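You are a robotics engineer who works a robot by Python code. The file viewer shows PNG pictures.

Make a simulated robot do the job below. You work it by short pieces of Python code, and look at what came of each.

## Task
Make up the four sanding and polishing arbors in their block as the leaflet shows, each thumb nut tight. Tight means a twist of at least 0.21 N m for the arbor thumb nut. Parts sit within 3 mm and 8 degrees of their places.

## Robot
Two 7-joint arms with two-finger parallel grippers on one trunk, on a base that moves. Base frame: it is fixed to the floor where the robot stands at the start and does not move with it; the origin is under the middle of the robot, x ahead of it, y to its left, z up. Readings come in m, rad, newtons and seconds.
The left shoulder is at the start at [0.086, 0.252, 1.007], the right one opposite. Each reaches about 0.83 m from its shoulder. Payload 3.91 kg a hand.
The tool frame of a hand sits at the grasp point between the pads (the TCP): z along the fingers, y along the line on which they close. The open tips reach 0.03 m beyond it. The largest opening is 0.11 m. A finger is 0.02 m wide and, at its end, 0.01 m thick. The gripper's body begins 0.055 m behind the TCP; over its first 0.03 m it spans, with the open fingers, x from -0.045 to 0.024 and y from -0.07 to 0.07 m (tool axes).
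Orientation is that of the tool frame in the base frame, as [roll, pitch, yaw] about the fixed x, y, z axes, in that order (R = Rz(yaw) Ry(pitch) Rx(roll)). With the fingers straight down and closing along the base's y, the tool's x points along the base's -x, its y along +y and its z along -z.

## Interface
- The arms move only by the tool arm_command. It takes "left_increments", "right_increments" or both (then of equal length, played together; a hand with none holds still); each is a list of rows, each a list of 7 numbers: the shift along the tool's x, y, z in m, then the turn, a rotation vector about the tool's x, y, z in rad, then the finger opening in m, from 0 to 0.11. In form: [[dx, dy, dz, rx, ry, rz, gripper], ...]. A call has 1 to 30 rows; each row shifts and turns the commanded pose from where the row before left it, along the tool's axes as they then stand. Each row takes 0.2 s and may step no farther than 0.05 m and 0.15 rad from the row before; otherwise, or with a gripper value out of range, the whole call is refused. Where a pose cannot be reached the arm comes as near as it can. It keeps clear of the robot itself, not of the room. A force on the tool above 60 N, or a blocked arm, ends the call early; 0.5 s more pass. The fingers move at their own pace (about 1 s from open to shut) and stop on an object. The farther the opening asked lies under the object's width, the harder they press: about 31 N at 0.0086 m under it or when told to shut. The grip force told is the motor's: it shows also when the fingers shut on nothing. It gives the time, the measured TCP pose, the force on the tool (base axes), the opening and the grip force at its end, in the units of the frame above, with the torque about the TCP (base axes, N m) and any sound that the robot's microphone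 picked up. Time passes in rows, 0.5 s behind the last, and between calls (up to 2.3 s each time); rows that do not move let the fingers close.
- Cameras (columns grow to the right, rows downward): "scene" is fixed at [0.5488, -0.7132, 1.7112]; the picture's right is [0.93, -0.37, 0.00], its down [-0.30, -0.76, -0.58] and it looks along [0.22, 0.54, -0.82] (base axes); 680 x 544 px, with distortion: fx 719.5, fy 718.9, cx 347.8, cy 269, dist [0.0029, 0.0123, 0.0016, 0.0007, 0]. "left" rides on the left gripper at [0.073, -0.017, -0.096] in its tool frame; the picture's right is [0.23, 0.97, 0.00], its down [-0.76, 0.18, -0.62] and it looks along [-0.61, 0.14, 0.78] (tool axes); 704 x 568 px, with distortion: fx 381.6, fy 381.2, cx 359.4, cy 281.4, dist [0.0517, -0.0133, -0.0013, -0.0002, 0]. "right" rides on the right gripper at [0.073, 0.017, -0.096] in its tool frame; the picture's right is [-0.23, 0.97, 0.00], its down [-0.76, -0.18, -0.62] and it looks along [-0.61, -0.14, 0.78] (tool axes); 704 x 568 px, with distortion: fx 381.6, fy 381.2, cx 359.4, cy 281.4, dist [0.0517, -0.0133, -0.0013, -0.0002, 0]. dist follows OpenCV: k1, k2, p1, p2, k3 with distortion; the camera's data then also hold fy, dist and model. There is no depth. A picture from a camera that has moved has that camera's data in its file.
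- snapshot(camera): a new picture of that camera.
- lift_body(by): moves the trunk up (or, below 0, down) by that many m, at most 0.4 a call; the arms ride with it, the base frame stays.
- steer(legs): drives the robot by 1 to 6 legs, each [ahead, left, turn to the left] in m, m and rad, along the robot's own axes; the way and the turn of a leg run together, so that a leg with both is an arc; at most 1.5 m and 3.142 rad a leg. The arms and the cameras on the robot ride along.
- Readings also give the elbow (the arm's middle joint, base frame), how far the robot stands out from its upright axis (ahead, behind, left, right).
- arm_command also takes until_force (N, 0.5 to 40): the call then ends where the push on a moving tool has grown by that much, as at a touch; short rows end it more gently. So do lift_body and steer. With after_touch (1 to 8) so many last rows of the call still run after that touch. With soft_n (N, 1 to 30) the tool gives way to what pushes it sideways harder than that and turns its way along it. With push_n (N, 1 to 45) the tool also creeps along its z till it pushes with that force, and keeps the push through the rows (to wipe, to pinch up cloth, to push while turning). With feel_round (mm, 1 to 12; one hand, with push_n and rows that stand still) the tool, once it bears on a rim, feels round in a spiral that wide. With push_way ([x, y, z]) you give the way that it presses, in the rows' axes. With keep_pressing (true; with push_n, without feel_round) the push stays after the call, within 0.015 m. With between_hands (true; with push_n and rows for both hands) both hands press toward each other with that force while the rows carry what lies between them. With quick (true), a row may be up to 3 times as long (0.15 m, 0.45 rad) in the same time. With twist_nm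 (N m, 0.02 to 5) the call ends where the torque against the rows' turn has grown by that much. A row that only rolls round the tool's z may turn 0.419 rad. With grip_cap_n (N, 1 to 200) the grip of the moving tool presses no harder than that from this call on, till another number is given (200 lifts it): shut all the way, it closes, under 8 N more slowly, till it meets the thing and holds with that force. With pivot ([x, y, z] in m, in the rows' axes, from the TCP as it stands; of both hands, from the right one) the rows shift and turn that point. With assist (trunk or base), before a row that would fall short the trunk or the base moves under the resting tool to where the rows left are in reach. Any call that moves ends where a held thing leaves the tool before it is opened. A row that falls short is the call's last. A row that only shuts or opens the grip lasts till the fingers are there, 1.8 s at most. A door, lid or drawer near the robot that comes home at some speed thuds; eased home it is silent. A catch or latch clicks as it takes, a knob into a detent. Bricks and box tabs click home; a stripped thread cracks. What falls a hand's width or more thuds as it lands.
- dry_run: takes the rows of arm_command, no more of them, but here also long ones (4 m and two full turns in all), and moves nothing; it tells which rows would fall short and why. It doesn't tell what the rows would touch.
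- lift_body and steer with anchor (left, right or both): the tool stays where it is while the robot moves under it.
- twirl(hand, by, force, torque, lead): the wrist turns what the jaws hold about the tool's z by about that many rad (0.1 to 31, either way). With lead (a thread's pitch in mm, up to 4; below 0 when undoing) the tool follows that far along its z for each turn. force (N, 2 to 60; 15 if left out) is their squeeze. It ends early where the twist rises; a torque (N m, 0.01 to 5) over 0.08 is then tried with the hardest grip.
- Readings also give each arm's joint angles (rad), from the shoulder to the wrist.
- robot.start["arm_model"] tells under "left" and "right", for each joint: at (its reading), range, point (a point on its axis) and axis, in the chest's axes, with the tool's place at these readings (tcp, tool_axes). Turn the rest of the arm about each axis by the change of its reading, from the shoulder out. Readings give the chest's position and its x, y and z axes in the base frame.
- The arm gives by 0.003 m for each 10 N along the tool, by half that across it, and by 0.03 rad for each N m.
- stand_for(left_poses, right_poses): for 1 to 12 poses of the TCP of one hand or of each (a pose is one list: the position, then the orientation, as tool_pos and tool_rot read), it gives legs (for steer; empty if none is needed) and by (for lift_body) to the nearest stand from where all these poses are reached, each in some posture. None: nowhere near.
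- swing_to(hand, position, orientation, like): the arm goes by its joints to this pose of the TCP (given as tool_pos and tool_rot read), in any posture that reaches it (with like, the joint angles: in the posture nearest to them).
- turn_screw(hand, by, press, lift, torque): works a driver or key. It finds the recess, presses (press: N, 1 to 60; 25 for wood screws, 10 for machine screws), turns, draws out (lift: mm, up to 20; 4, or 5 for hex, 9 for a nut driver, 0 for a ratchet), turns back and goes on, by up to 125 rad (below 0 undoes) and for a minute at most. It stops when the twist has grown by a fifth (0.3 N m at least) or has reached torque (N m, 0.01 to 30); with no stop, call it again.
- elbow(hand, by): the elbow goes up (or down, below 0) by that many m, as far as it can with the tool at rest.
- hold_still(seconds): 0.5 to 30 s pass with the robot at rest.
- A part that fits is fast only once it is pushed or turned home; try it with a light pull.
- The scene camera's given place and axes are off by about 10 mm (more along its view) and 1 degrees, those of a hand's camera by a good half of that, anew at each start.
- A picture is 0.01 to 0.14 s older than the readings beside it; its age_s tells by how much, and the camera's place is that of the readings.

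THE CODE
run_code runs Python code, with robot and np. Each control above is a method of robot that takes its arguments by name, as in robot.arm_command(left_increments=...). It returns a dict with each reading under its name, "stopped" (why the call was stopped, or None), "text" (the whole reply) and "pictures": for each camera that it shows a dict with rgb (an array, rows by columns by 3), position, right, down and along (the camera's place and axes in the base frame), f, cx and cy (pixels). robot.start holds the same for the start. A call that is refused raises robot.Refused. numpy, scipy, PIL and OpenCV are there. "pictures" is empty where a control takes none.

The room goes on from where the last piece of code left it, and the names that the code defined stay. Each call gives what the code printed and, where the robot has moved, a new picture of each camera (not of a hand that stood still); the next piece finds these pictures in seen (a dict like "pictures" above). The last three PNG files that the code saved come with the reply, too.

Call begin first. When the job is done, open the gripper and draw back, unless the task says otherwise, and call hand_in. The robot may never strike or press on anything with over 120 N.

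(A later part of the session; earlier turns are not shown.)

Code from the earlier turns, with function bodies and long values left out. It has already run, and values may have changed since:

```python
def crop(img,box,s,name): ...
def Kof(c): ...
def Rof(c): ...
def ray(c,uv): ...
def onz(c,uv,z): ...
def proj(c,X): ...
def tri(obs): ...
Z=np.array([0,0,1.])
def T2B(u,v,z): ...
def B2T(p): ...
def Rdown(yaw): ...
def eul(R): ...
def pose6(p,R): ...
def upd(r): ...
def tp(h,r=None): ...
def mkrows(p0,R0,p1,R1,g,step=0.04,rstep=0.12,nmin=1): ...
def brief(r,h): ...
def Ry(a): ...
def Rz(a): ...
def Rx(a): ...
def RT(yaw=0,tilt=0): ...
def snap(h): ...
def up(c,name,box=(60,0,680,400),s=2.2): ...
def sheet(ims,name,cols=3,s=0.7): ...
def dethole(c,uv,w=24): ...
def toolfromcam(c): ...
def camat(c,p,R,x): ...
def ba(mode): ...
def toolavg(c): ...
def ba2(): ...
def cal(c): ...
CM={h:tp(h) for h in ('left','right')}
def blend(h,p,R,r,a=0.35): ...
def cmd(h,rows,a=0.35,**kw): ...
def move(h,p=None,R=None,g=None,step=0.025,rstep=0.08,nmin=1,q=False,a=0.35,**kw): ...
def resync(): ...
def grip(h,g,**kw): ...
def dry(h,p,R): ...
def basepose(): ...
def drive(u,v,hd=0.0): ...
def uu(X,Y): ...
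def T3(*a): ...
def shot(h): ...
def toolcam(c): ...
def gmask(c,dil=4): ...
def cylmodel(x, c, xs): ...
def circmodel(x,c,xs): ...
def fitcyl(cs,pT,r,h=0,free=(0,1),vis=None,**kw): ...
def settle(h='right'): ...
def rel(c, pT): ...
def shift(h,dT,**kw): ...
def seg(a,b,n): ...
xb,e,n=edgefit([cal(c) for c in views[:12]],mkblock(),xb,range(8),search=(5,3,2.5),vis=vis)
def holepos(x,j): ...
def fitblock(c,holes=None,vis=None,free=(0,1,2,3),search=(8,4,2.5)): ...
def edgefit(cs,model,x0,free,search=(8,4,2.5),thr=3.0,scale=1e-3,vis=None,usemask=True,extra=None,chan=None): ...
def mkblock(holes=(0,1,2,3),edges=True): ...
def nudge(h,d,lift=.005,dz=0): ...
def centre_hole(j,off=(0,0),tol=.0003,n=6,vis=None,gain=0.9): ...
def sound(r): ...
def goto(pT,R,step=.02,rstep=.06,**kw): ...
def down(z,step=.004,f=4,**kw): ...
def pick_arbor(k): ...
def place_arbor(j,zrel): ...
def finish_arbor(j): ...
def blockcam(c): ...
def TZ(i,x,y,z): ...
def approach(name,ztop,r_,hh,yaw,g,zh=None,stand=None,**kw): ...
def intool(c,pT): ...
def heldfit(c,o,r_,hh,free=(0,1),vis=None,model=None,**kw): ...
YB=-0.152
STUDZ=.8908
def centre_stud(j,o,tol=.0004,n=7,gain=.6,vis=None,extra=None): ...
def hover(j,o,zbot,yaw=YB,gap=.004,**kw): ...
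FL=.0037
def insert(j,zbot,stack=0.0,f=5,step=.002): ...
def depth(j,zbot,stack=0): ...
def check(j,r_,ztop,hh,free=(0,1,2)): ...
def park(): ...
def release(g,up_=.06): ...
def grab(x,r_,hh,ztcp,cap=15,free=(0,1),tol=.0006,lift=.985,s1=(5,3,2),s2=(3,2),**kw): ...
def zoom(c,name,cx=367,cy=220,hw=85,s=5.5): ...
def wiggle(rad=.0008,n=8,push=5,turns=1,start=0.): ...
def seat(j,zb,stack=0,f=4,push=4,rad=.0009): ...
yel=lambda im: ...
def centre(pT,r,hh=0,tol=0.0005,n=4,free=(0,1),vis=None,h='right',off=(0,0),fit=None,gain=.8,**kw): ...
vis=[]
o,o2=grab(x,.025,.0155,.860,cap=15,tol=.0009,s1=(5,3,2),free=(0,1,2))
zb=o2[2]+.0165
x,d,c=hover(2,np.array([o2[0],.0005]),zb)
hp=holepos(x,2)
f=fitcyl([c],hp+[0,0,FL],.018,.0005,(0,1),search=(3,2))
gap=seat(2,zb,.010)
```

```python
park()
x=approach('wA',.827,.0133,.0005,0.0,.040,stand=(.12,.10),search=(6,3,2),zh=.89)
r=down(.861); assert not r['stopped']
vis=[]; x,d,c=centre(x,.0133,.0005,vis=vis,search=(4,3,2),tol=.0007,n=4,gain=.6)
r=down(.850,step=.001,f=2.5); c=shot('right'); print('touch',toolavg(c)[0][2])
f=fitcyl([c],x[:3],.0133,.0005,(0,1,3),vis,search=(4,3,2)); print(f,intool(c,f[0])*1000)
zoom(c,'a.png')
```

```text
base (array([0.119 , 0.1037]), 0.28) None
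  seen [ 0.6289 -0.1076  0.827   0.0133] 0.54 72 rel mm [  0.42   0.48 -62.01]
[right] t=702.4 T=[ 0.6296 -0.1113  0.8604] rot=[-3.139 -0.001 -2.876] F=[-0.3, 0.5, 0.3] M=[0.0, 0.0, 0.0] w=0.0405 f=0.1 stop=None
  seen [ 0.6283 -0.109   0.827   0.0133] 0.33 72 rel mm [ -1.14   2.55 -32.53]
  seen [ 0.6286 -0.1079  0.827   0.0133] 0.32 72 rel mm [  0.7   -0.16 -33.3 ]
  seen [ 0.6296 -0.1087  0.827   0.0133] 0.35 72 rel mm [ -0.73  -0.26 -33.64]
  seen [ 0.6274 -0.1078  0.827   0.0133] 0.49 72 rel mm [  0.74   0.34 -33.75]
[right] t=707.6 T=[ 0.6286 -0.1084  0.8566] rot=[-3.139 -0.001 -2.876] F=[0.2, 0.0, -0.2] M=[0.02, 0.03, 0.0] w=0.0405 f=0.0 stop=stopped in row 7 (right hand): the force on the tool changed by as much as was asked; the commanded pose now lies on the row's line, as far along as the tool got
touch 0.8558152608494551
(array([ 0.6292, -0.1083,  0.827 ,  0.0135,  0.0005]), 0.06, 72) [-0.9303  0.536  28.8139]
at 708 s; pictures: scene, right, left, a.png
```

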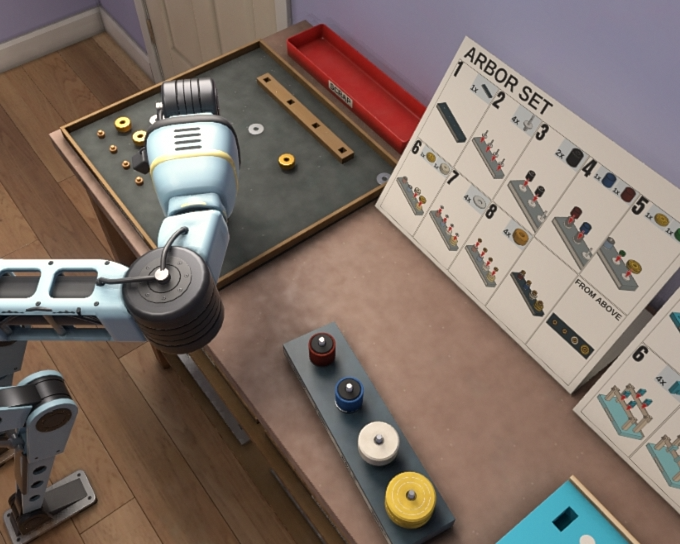

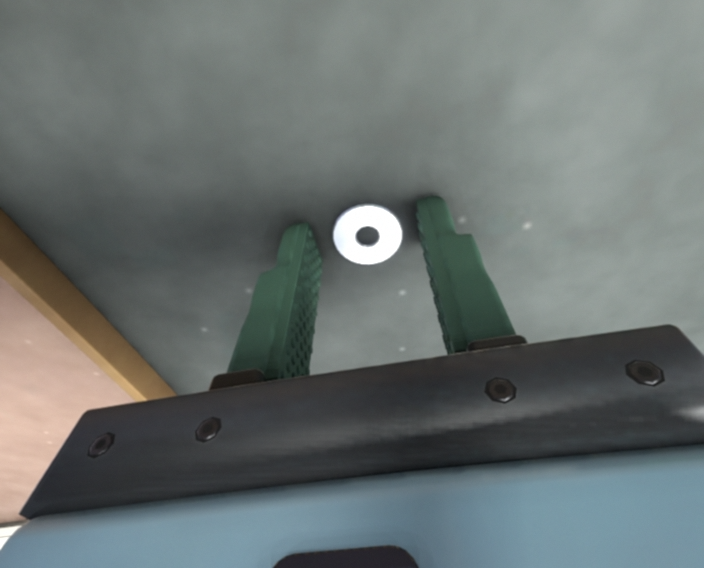

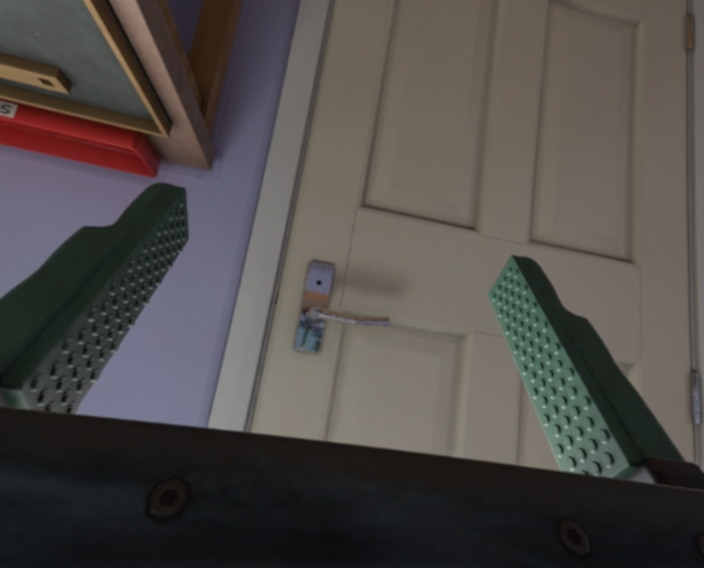

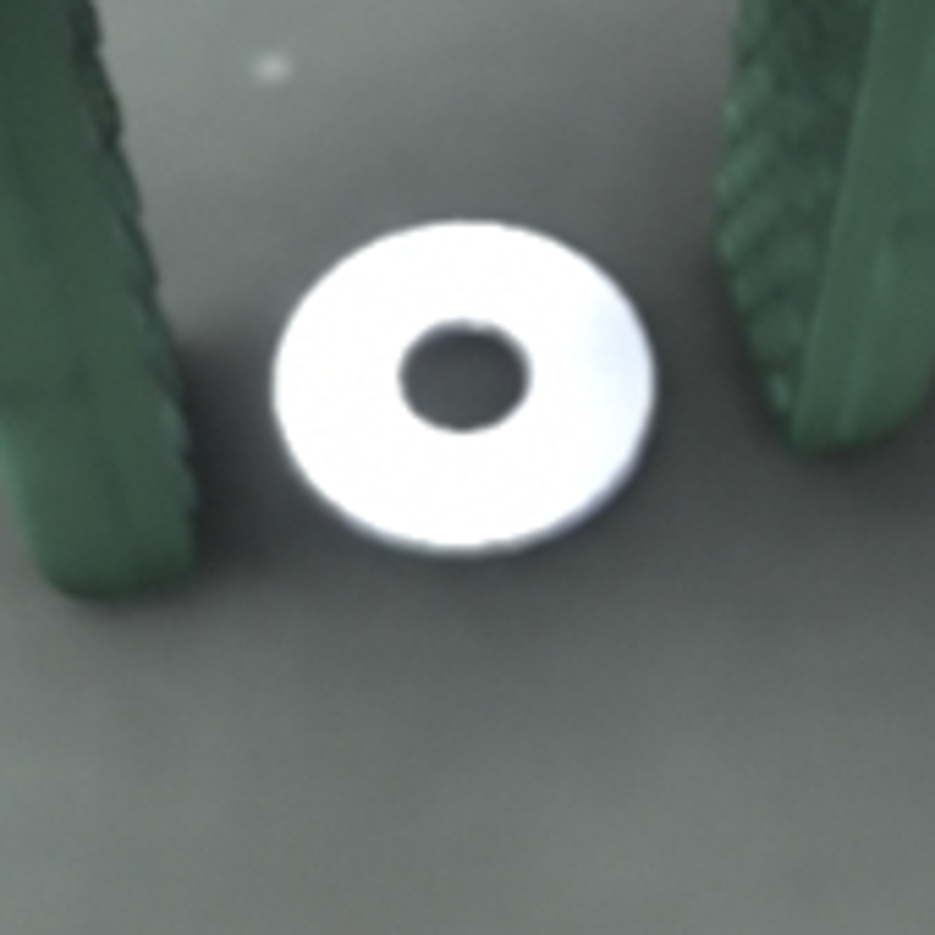

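```python
r=cmd('right',[[0,0,0,0,0,0,.040]]*3+[[0,0,0,0,0,0,0.0]],push_n=2,grip_cap_n=10); brief(r,'right'); sound(r)
c=shot('right'); zoom(c,'a.png')
r=shift('right',(0,0,.012),step=.002)
c=shot('right'); zoom(c,'b.png'); print(heldfit(c,np.array([-.0009,.0003,.0282]),.0135,.0005,(0,1),search=(4,3,2)),heldfit(c,np.array([-.0009,.0003,.0282]),.0135,.0005,(0,1,2),search=(4,3,2)))
```

```text
[right] t=709.7 T=[ 0.6281 -0.1075  0.8556] rot=[-3.141 -0.001 -2.876] F=[0.5, -0.1, 2.6] M=[0.0, 0.02, 0.02] w=0.0267 f=9.5 stop=None
[right] t=711.4 T=[ 0.6283 -0.1063  0.8681] rot=[-3.141 -0.001 -2.876] F=[-0.1, -0.4, -0.1] M=[0.0, -0.04, 0.01] w=0.0267 f=8.8 stop=None
(array([-0.    ,  0.0004,  0.0282]), 0.07, 42) (array([0.0001, 0.0004, 0.0281]), 0.07, 43)
at 711 s; pictures: scene, right, a.png, b.png
```

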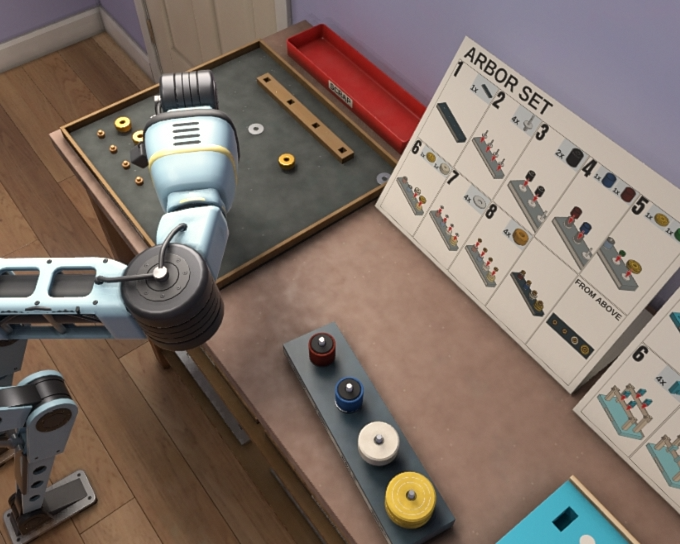

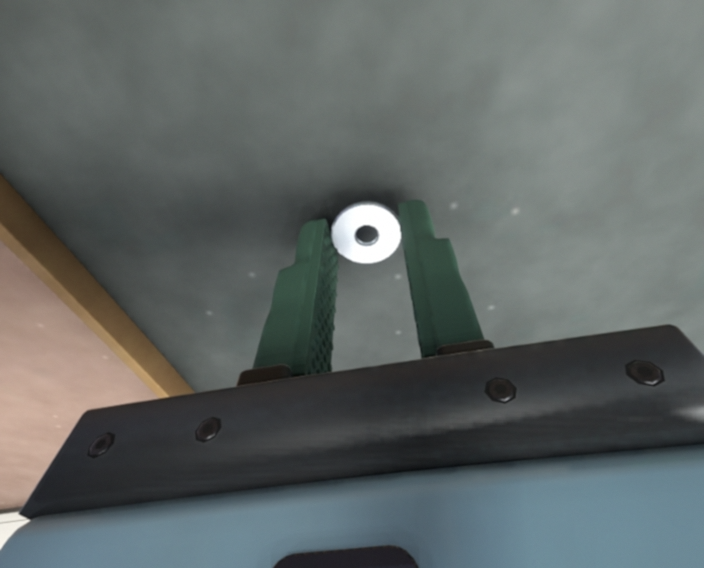

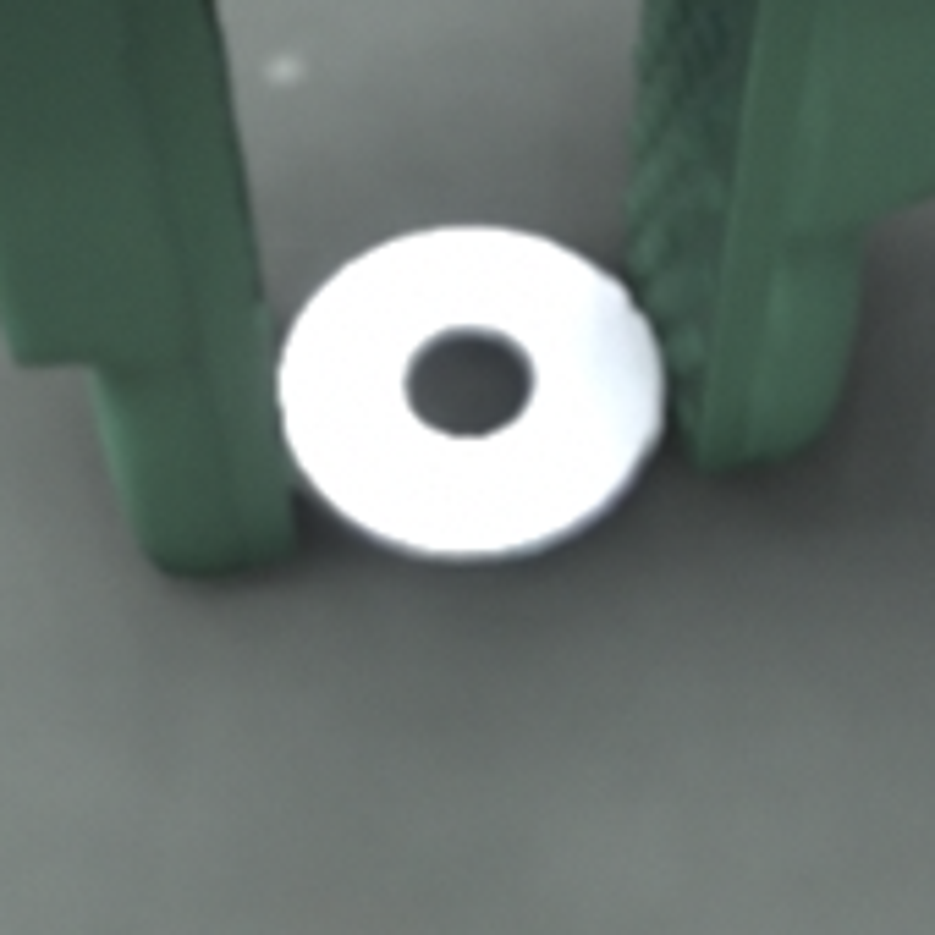

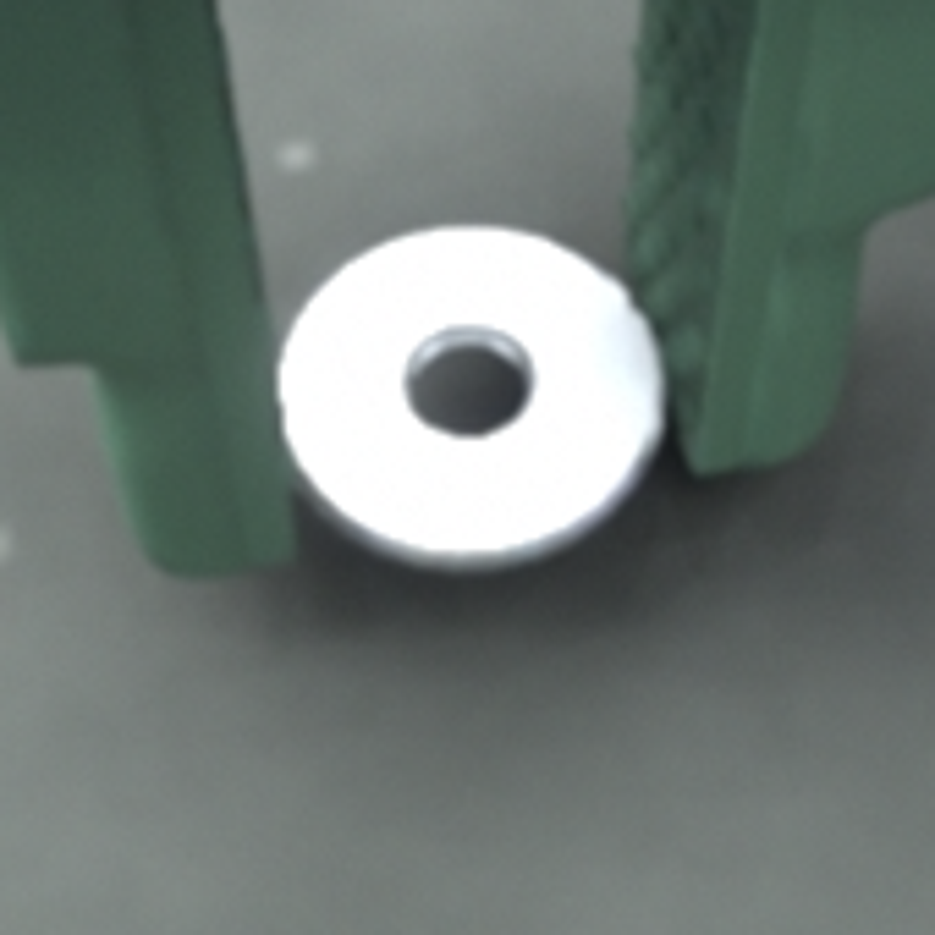

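```python
def tipmodel(x,c,xs):
    d=c['position']-xs[:3]; a0=np.arctan2(d[1],d[0]); aa=a0+np.pi+np.linspace(-1.45,1.45,24)
    P1=x[:3]+x[3]*np.c_[np.cos(aa),np.sin(aa),0*aa]; T1=np.c_[-np.sin(aa),np.cos(aa),0*aa]
    Ps=[P1];Ts=[T1]
    for s in (-1,1):
        a=a0+s*(np.pi/2-.04); zz=np.linspace(.001,x[4],8)
        Ps.append(x[:3]+x[3]*np.array([np.cos(a),np.sin(a),0])-np.outer(zz,Z)); Ts.append(np.tile(Z,(8,1)))
    return np.vstack(Ps),np.vstack(Ts)
TIPH=.0437  # stud tip over block top
def fittip(c,j,vis=None):
    x,e,m=fitblock(c,[]); hp=holepos(x,j)
    t,e,n=edgefit([cal(c)],tipmodel,list(T2B(*(hp+[0,0,TIPH-.0008])))+[.0039,.006],(0,1),search=(3,2,1.5),vis=vis)
    return B2T(t[:3])-hp,round(e,2),n
def over(j,zbot,gap=.035,yaw=YB):
    hp=holepos(xb,j); bu,bv=basepose()[0]
    if CM['right'][0][2]<.98: shift('right',(0,0,.985-CM['right'][0][2]),step=.012,q=True)
    goto((bu+.48,bv-.2,.99),RT(yaw,0),q=True)
    drive(.11,hp[1]+.2)
    goto((hp[0],hp[1],.985),RT(yaw,0),q=True)
    r=down(STUDZ+gap+zbot,step=.005); assert not r['stopped']
    c=shot('right'); vis=[]; t=fittip(c,j,vis); print('tip rel. hole mm',np.round(t[0]*1000,2),t[1:]); sheet(vis,'b.png',cols=1,s=1); return t[0],c
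t,c=over(0,.030)
print(heldfit(c,np.array([0,.0003,.0282]),.0135,.0005,(0,1),search=(4,3,2)))
```

```text
base (array([ 0.1086, -0.2423]), 0.27) None
[right] t=721.2 T=[ 0.6091 -0.4371  0.9549] rot=[-3.139  0.001 -3.026] F=[0.6, -0.1, -0.6] M=[0.04, 0.01, 0.0] w=0.0267 f=9.0 stop=None
tip rel. hole mm [-1.12  0.31 42.9 ] (0.18, 40)
(array([0.0006, 0.0003, 0.0282]), 0.68, 43)
at 721 s; pictures: scene, right, left, b.png
```

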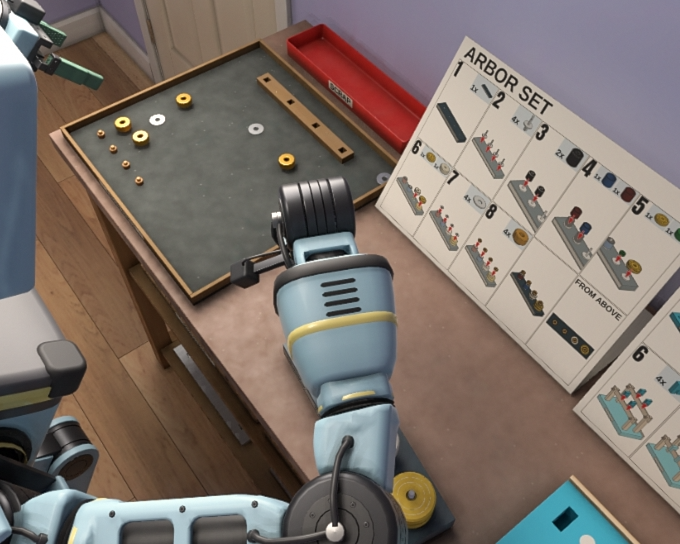

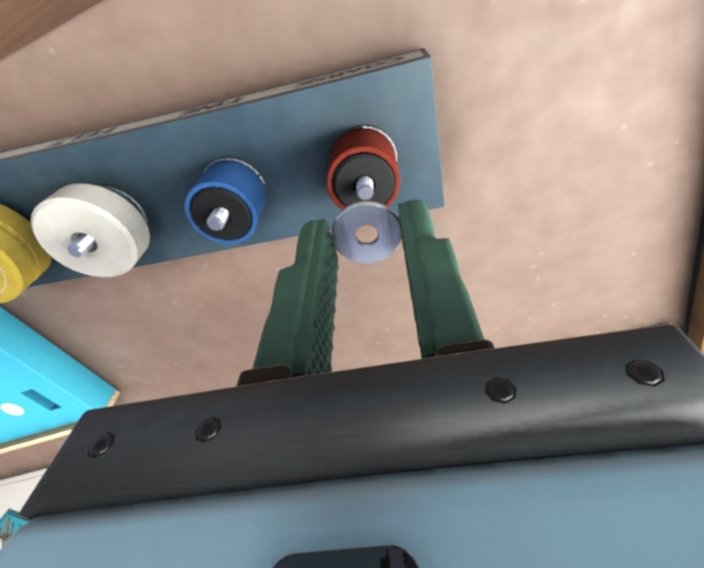

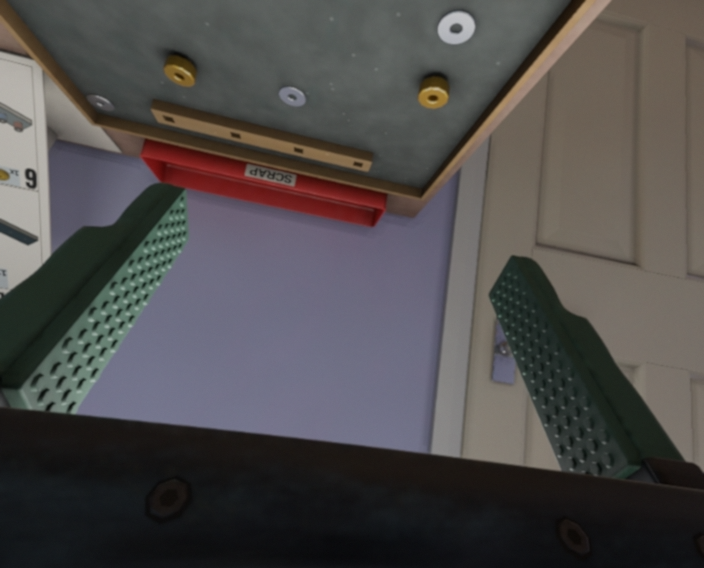

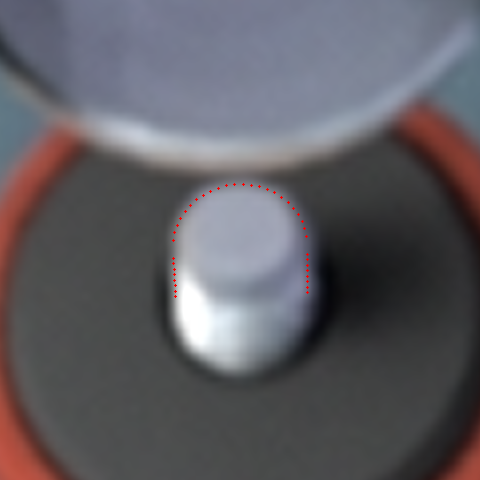

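```python
TIPH=.042; STUDZ=.8893
t=fittip(c,0)[0]; print(t*1000)
def tooloff(o,t,yaw=YB): # shift the aim by the tip's offset (table axes) in tool axes
    return np.array(o)-RT(yaw,0).T@T2B(t[0],t[1],0)
oo=tooloff([0.0001,.0004,.030],t)
r=down(STUDZ+.0035+.030,step=.003); x,d,c=centre_stud(0,oo,tol=.00035,n=8); zoom(c,'a.png')
```

```text
[-0.2771  0.041  41.2   ]
[right] t=723.9 T=[ 0.609  -0.4353  0.9236] rot=[-3.139  0.001 -3.026] F=[0.5, -0.2, 0.3] M=[-0.02, 0.02, -0.01] w=0.0267 f=8.8 stop=None
  stud [ 0.6079 -0.4369  0.8478] yaw -0.1528 0.08 84 rel mm [ -1.1   -1.48 -73.96]
  stud [ 0.6077 -0.436   0.8468] yaw -0.1524 0.1 86 rel mm [  0.11   1.15 -75.74]
  stud [ 0.6078 -0.4368  0.8475] yaw -0.1525 0.12 85 rel mm [ -0.43   0.15 -74.83]
  stud [ 0.608  -0.4369  0.8475] yaw -0.1529 0.12 87 rel mm [ -0.    -0.15 -74.73]
at 727 s; pictures: scene, right, a.png
```

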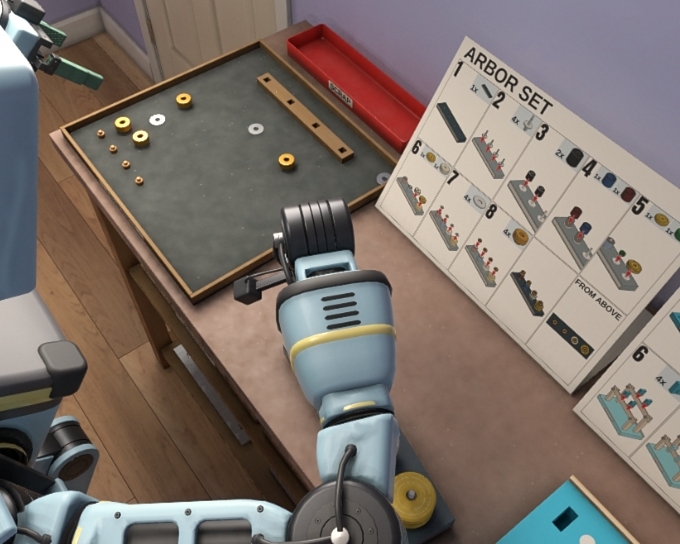

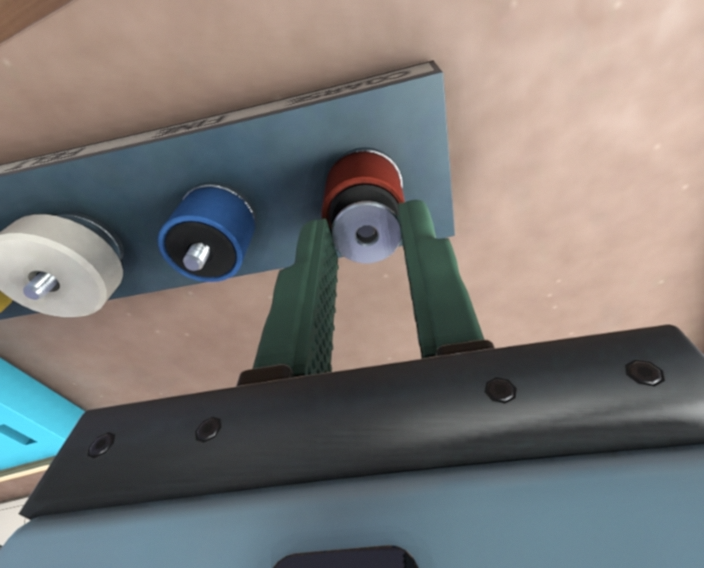

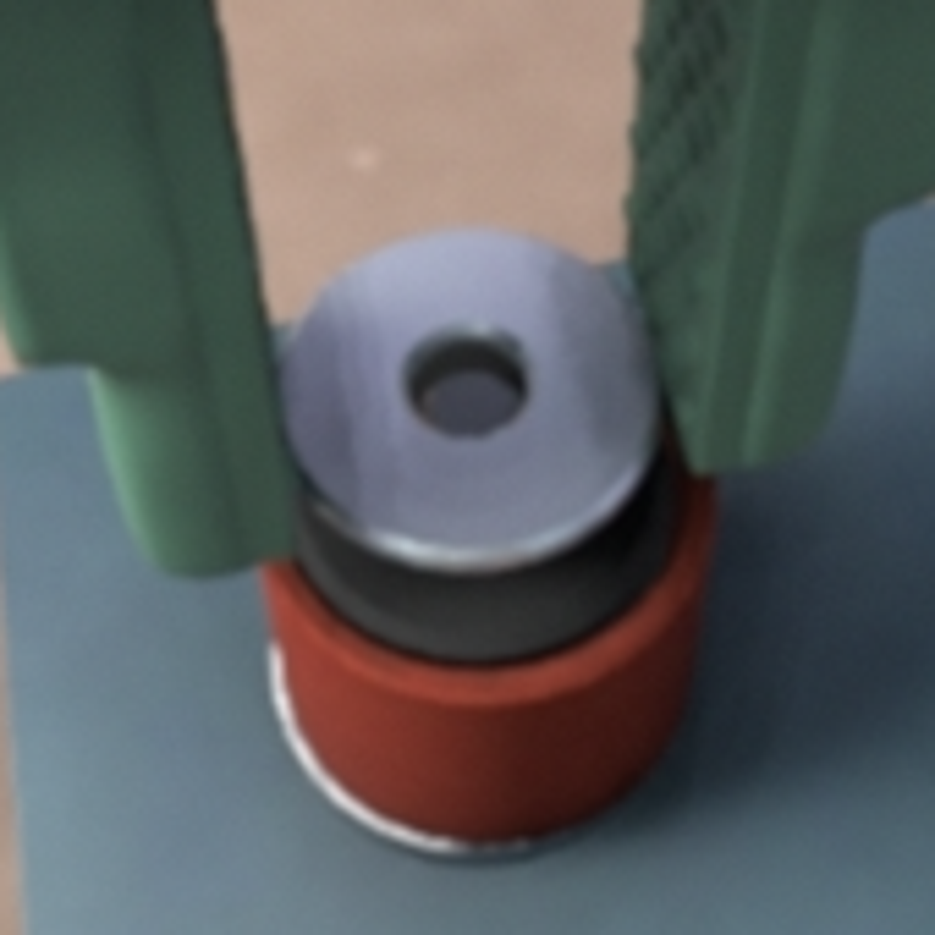

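```python
r=shift('right',(0,0,-.006),step=.001,until_force=2,a=0); gap,c=depth(0,.030,.028); zoom(c,'a.png')
```

```text
[right] t=728.6 T=[ 0.6081 -0.4359  0.9195] rot=[-3.139  0.001 -3.026] F=[0.1, -0.7, -0.7] M=[-0.02, -0.02, -0.01] w=0.0267 f=9.0 stop=stopped in row 4 (right hand): the force on the tool changed by as much as was asked; the commanded pose now lies on the row's line, as far along as the tool got
rel [  1.0484  -0.3538 -72.4516] gap mm 10.8 block moved [ 0.2  0.4 -0.1]
at 729 s; pictures: scene, a.png
```

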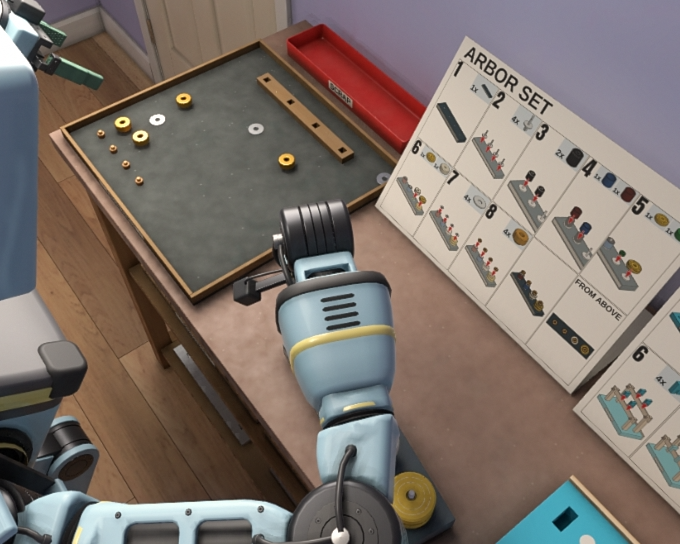

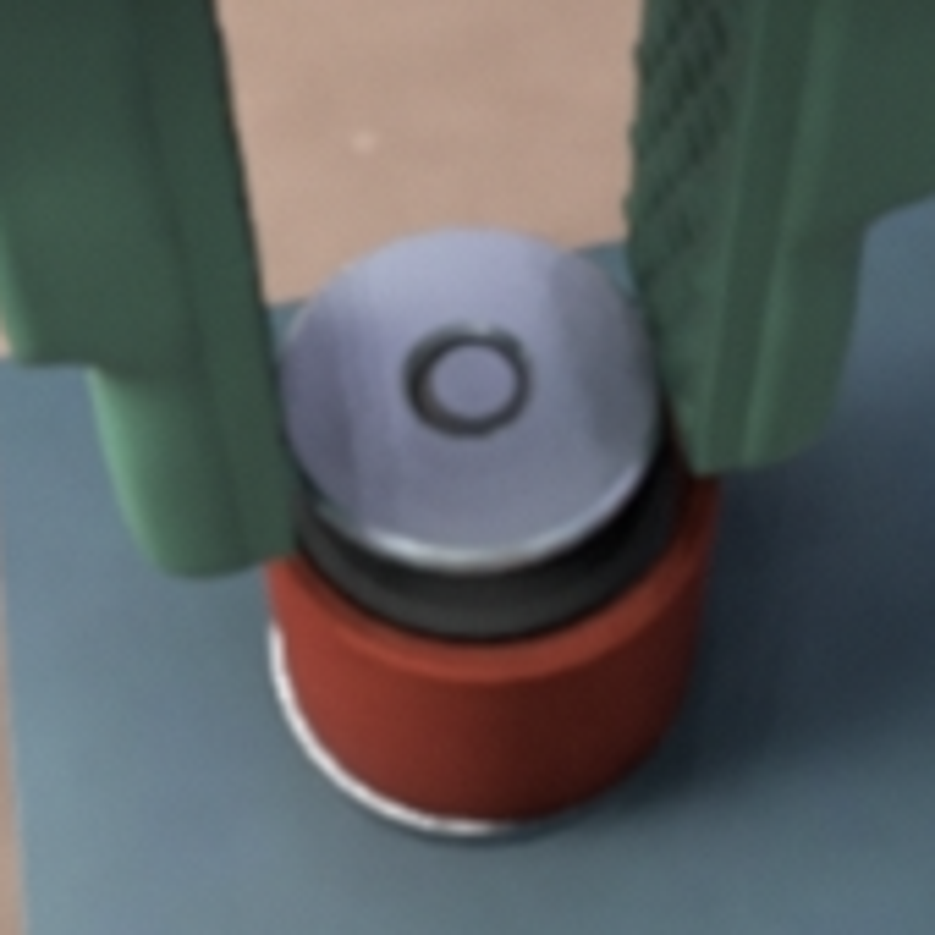

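```python
r=shift('right',(.0007,-.0006,0),a=0)
r=shift('right',(0,0,-.005),step=.001,until_force=3,a=0); gap,c=depth(0,.030,.028); zoom(c,'a.png')
```

```text
[right] t=728.9 T=[ 0.6081 -0.4359  0.9195] rot=[-3.139  0.001 -3.026] F=[0.8, 0.4, 0.7] M=[0.03, 0.02, 0.04] w=0.0267 f=8.9 stop=None
[right] t=730.4 T=[ 0.6092 -0.4379  0.916 ] rot=[-3.141  0.001 -3.026] F=[0.2, -0.4, 0.2] M=[0.01, 0.02, -0.03] w=0.0267 f=9.0 stop=None
rel [ -0.3881   1.7368 -68.7669] gap mm 7.1 block moved [ 0.   1.  -0.1]
at 730 s; pictures: scene, right, a.png
```

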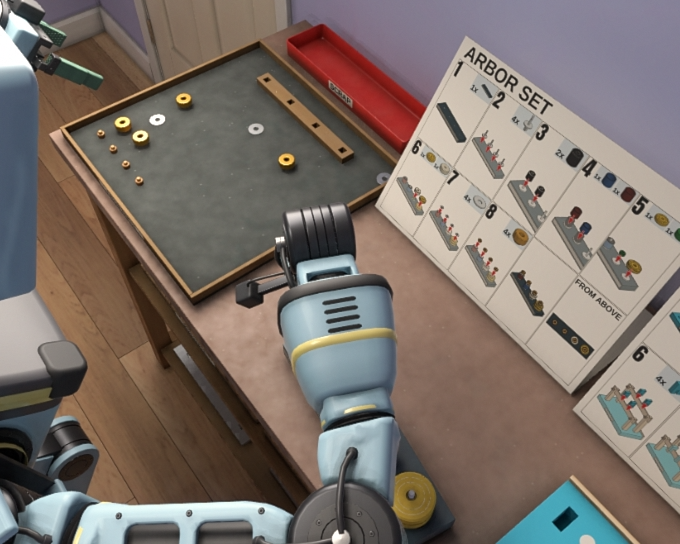

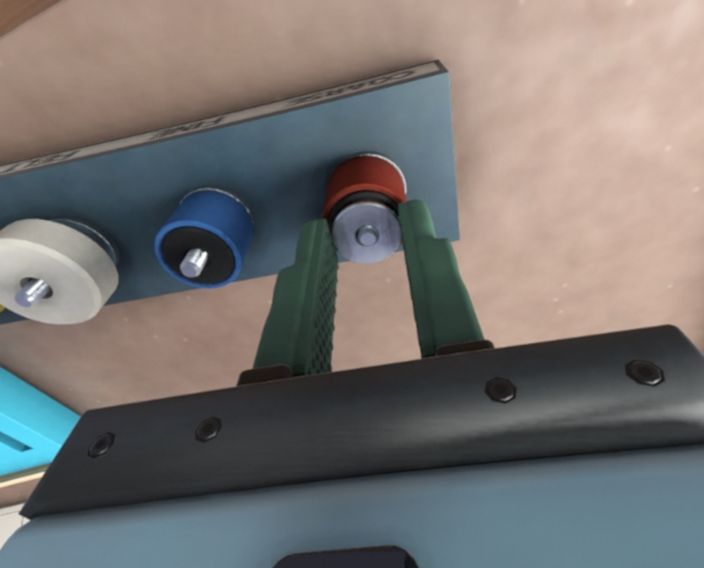

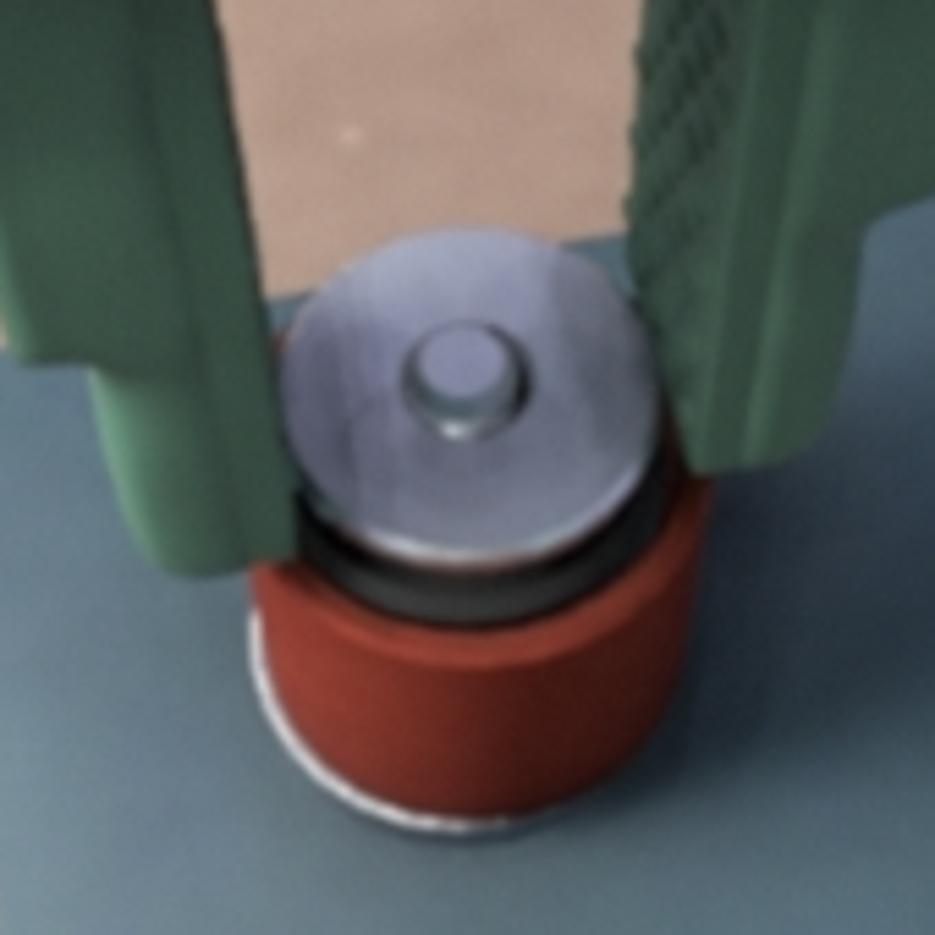

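```python
r=shift('right',(.0,.0006,-.009),step=.001,until_force=3,a=0); gap,c=depth(0,.030,.028); zoom(c,'a.png')
if gap<.002:
    r=shift('right',(0,0,.0005),a=0,q=True); release(.038,.045); check(0,.0135,.030,.0005,(0,1))
```

```text
[right] t=732.4 T=[ 0.6076 -0.437   0.9124] rot=[-3.139  0.001 -3.026] F=[0.2, -1.2, 0.0] M=[0.03, 0.01, -0.02] w=0.0267 f=8.8 stop=stopped in row 7 (right hand): the force on the tool changed by as much as was asked; the commanded pose now lies on the row's line, as far along as the tool got
rel [ -0.5361   0.2935 -64.4586] gap mm 2.8 block moved [-1.1  0.4 -0.1]
at 732 s; pictures: scene, right, a.png
```

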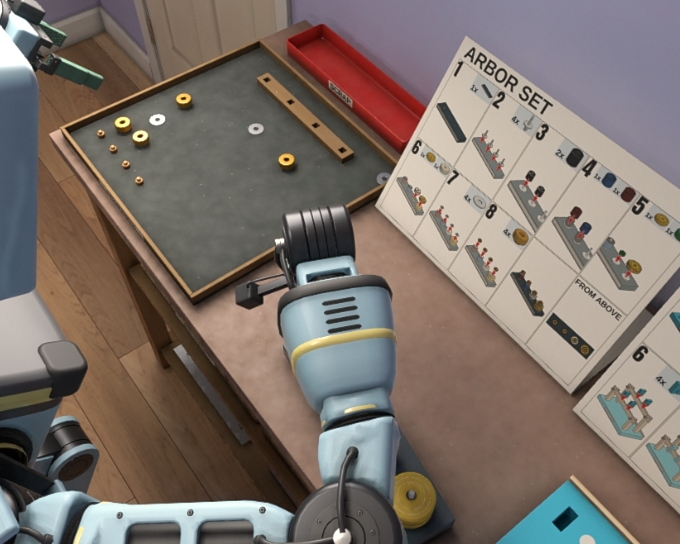

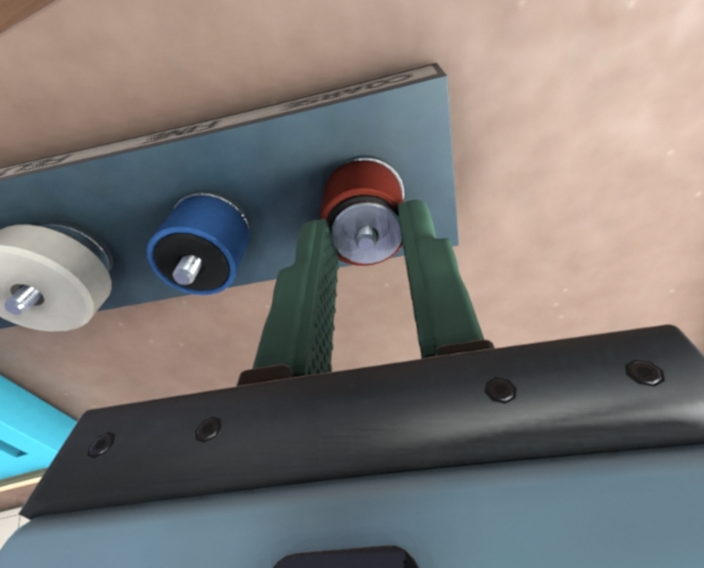

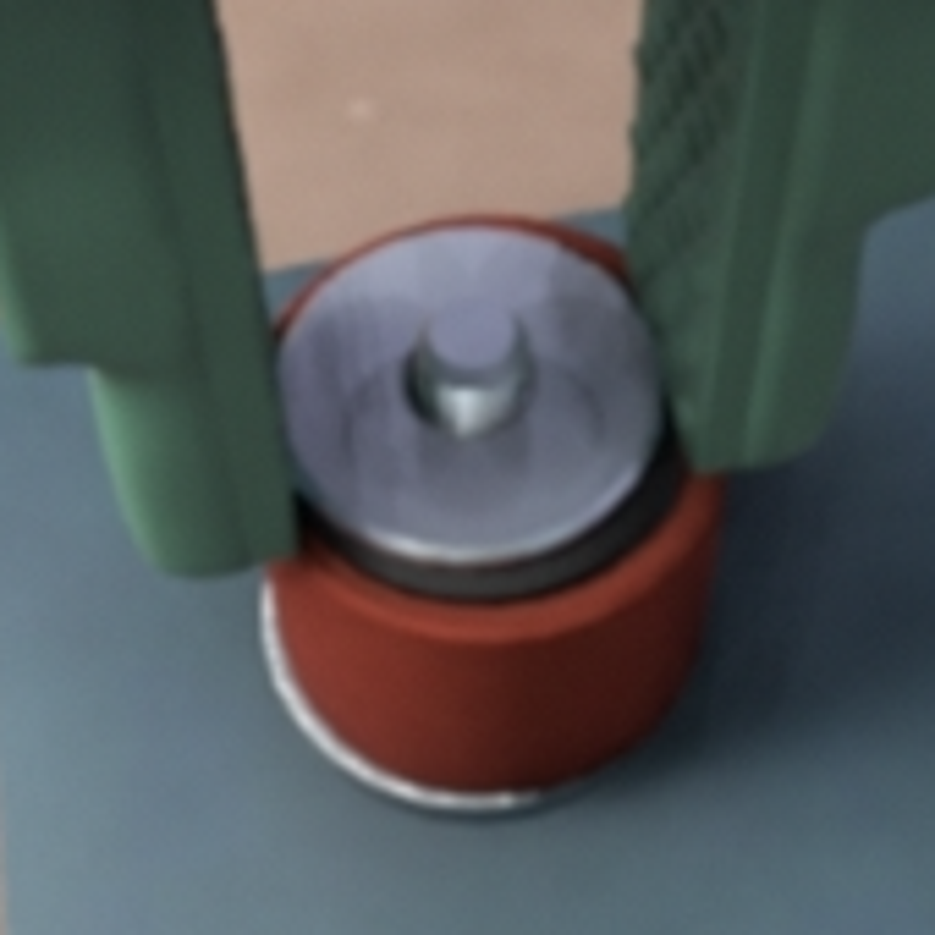

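```python
release(.038,.04); check(0,.0135,.030,.0005,(0,1)); zoom(shot('right'),'a.png',cy=190,hw=60,s=7)
```

```text
[right] t=733.0 T=[ 0.6076 -0.437   0.9124] rot=[-3.139  0.001 -3.026] F=[-0.3, -0.4, 0.1] M=[0.01, 0.03, 0.0] w=0.0377 f=0.0 stop=None
[right] t=735.1 T=[ 0.6067 -0.4371  0.9505] rot=[-3.141  0.001 -3.026] F=[-0.5, -0.3, 0.2] M=[-0.01, -0.02, 0.01] w=0.0377 f=0.0 stop=None
block [-1.1  0.1 -0.8] -0.1526 part rel. hole [ 1.5  0.1 30. ] want z 30.0 0.9 67
at 735 s; pictures: scene, right, b.png, a.png
```

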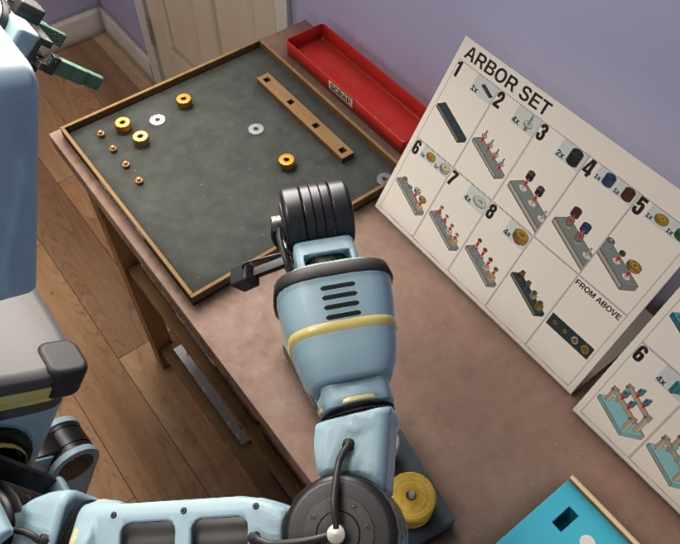

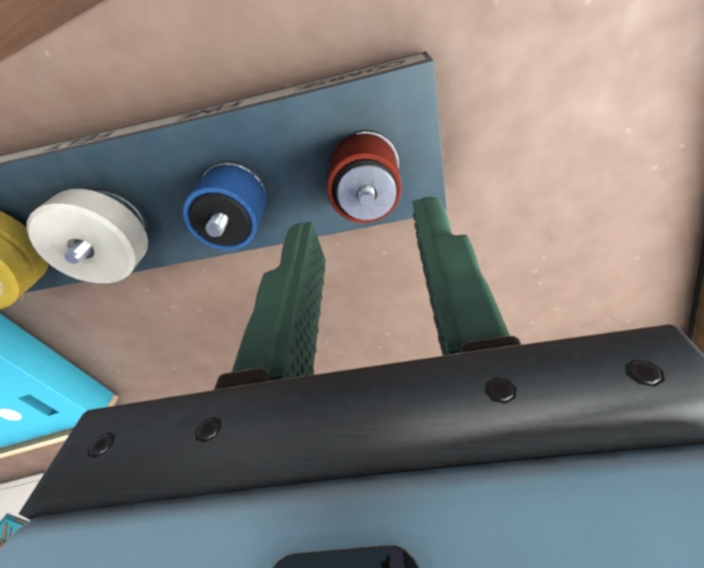

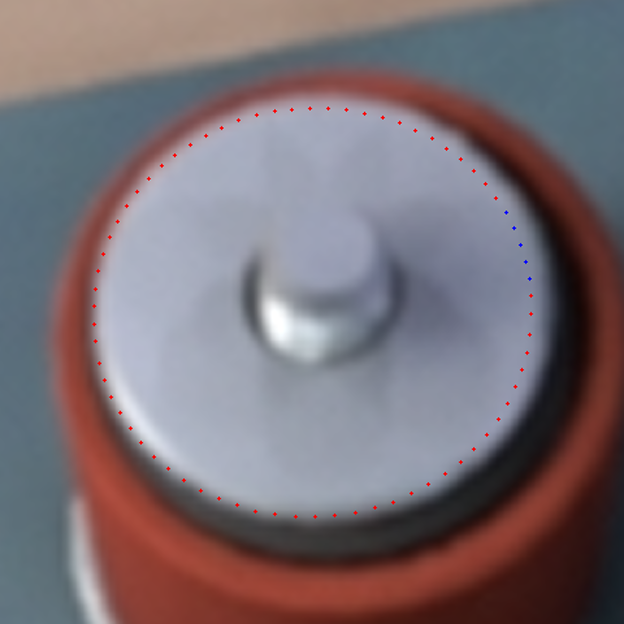

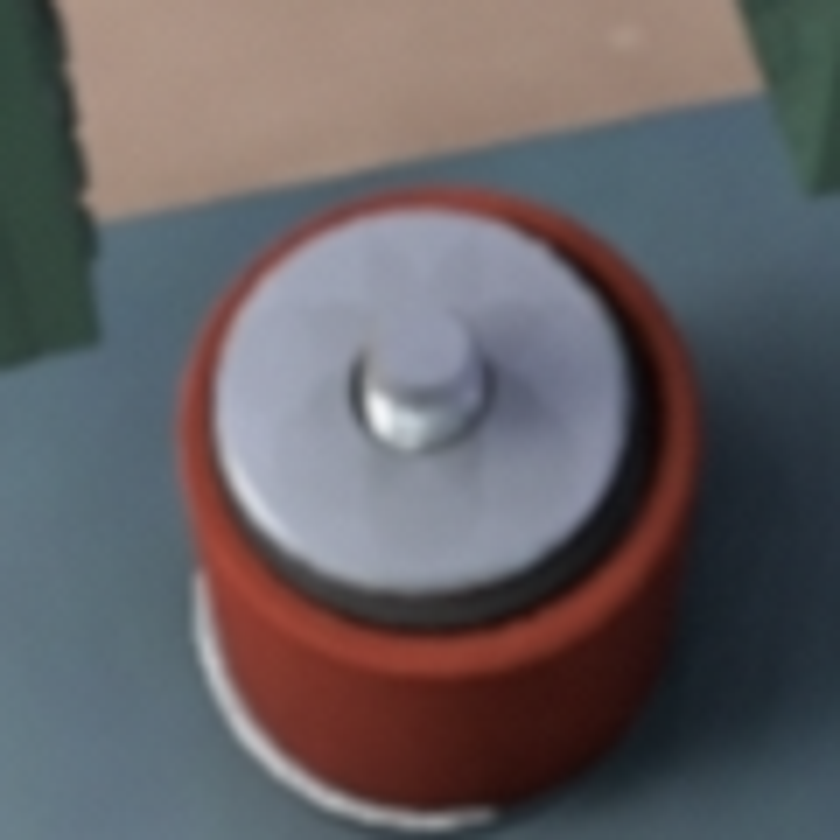

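```python
r=move('right',g=.09,q=True)
goto((.62,-.38,.99),RT(-.8,0),q=True)
goto((.625,-.36,.98),RT(-1.3,0.75),q=True)
goto((.625,-.39,.925),RT(-1.3,0.85),step=.008,rstep=.03)
c=shot('right'); p=proj(cal(c),T2B(.608,-.437,.88)); print(p); zoom(c,'a.png',cx=int(p[0]),cy=int(p[1]),hw=80,s=6)
```

```text
[right] t=744.3 T=[ 0.6246 -0.391   0.9254] rot=[3.141 0.852 2.11 ] F=[-0.4, -0.4, -0.6] M=[0.0, -0.02, 0.01] w=0.0896 f=0.1 stop=None
[296.973  196.0598]
at 744 s; pictures: scene, right, a.png
```

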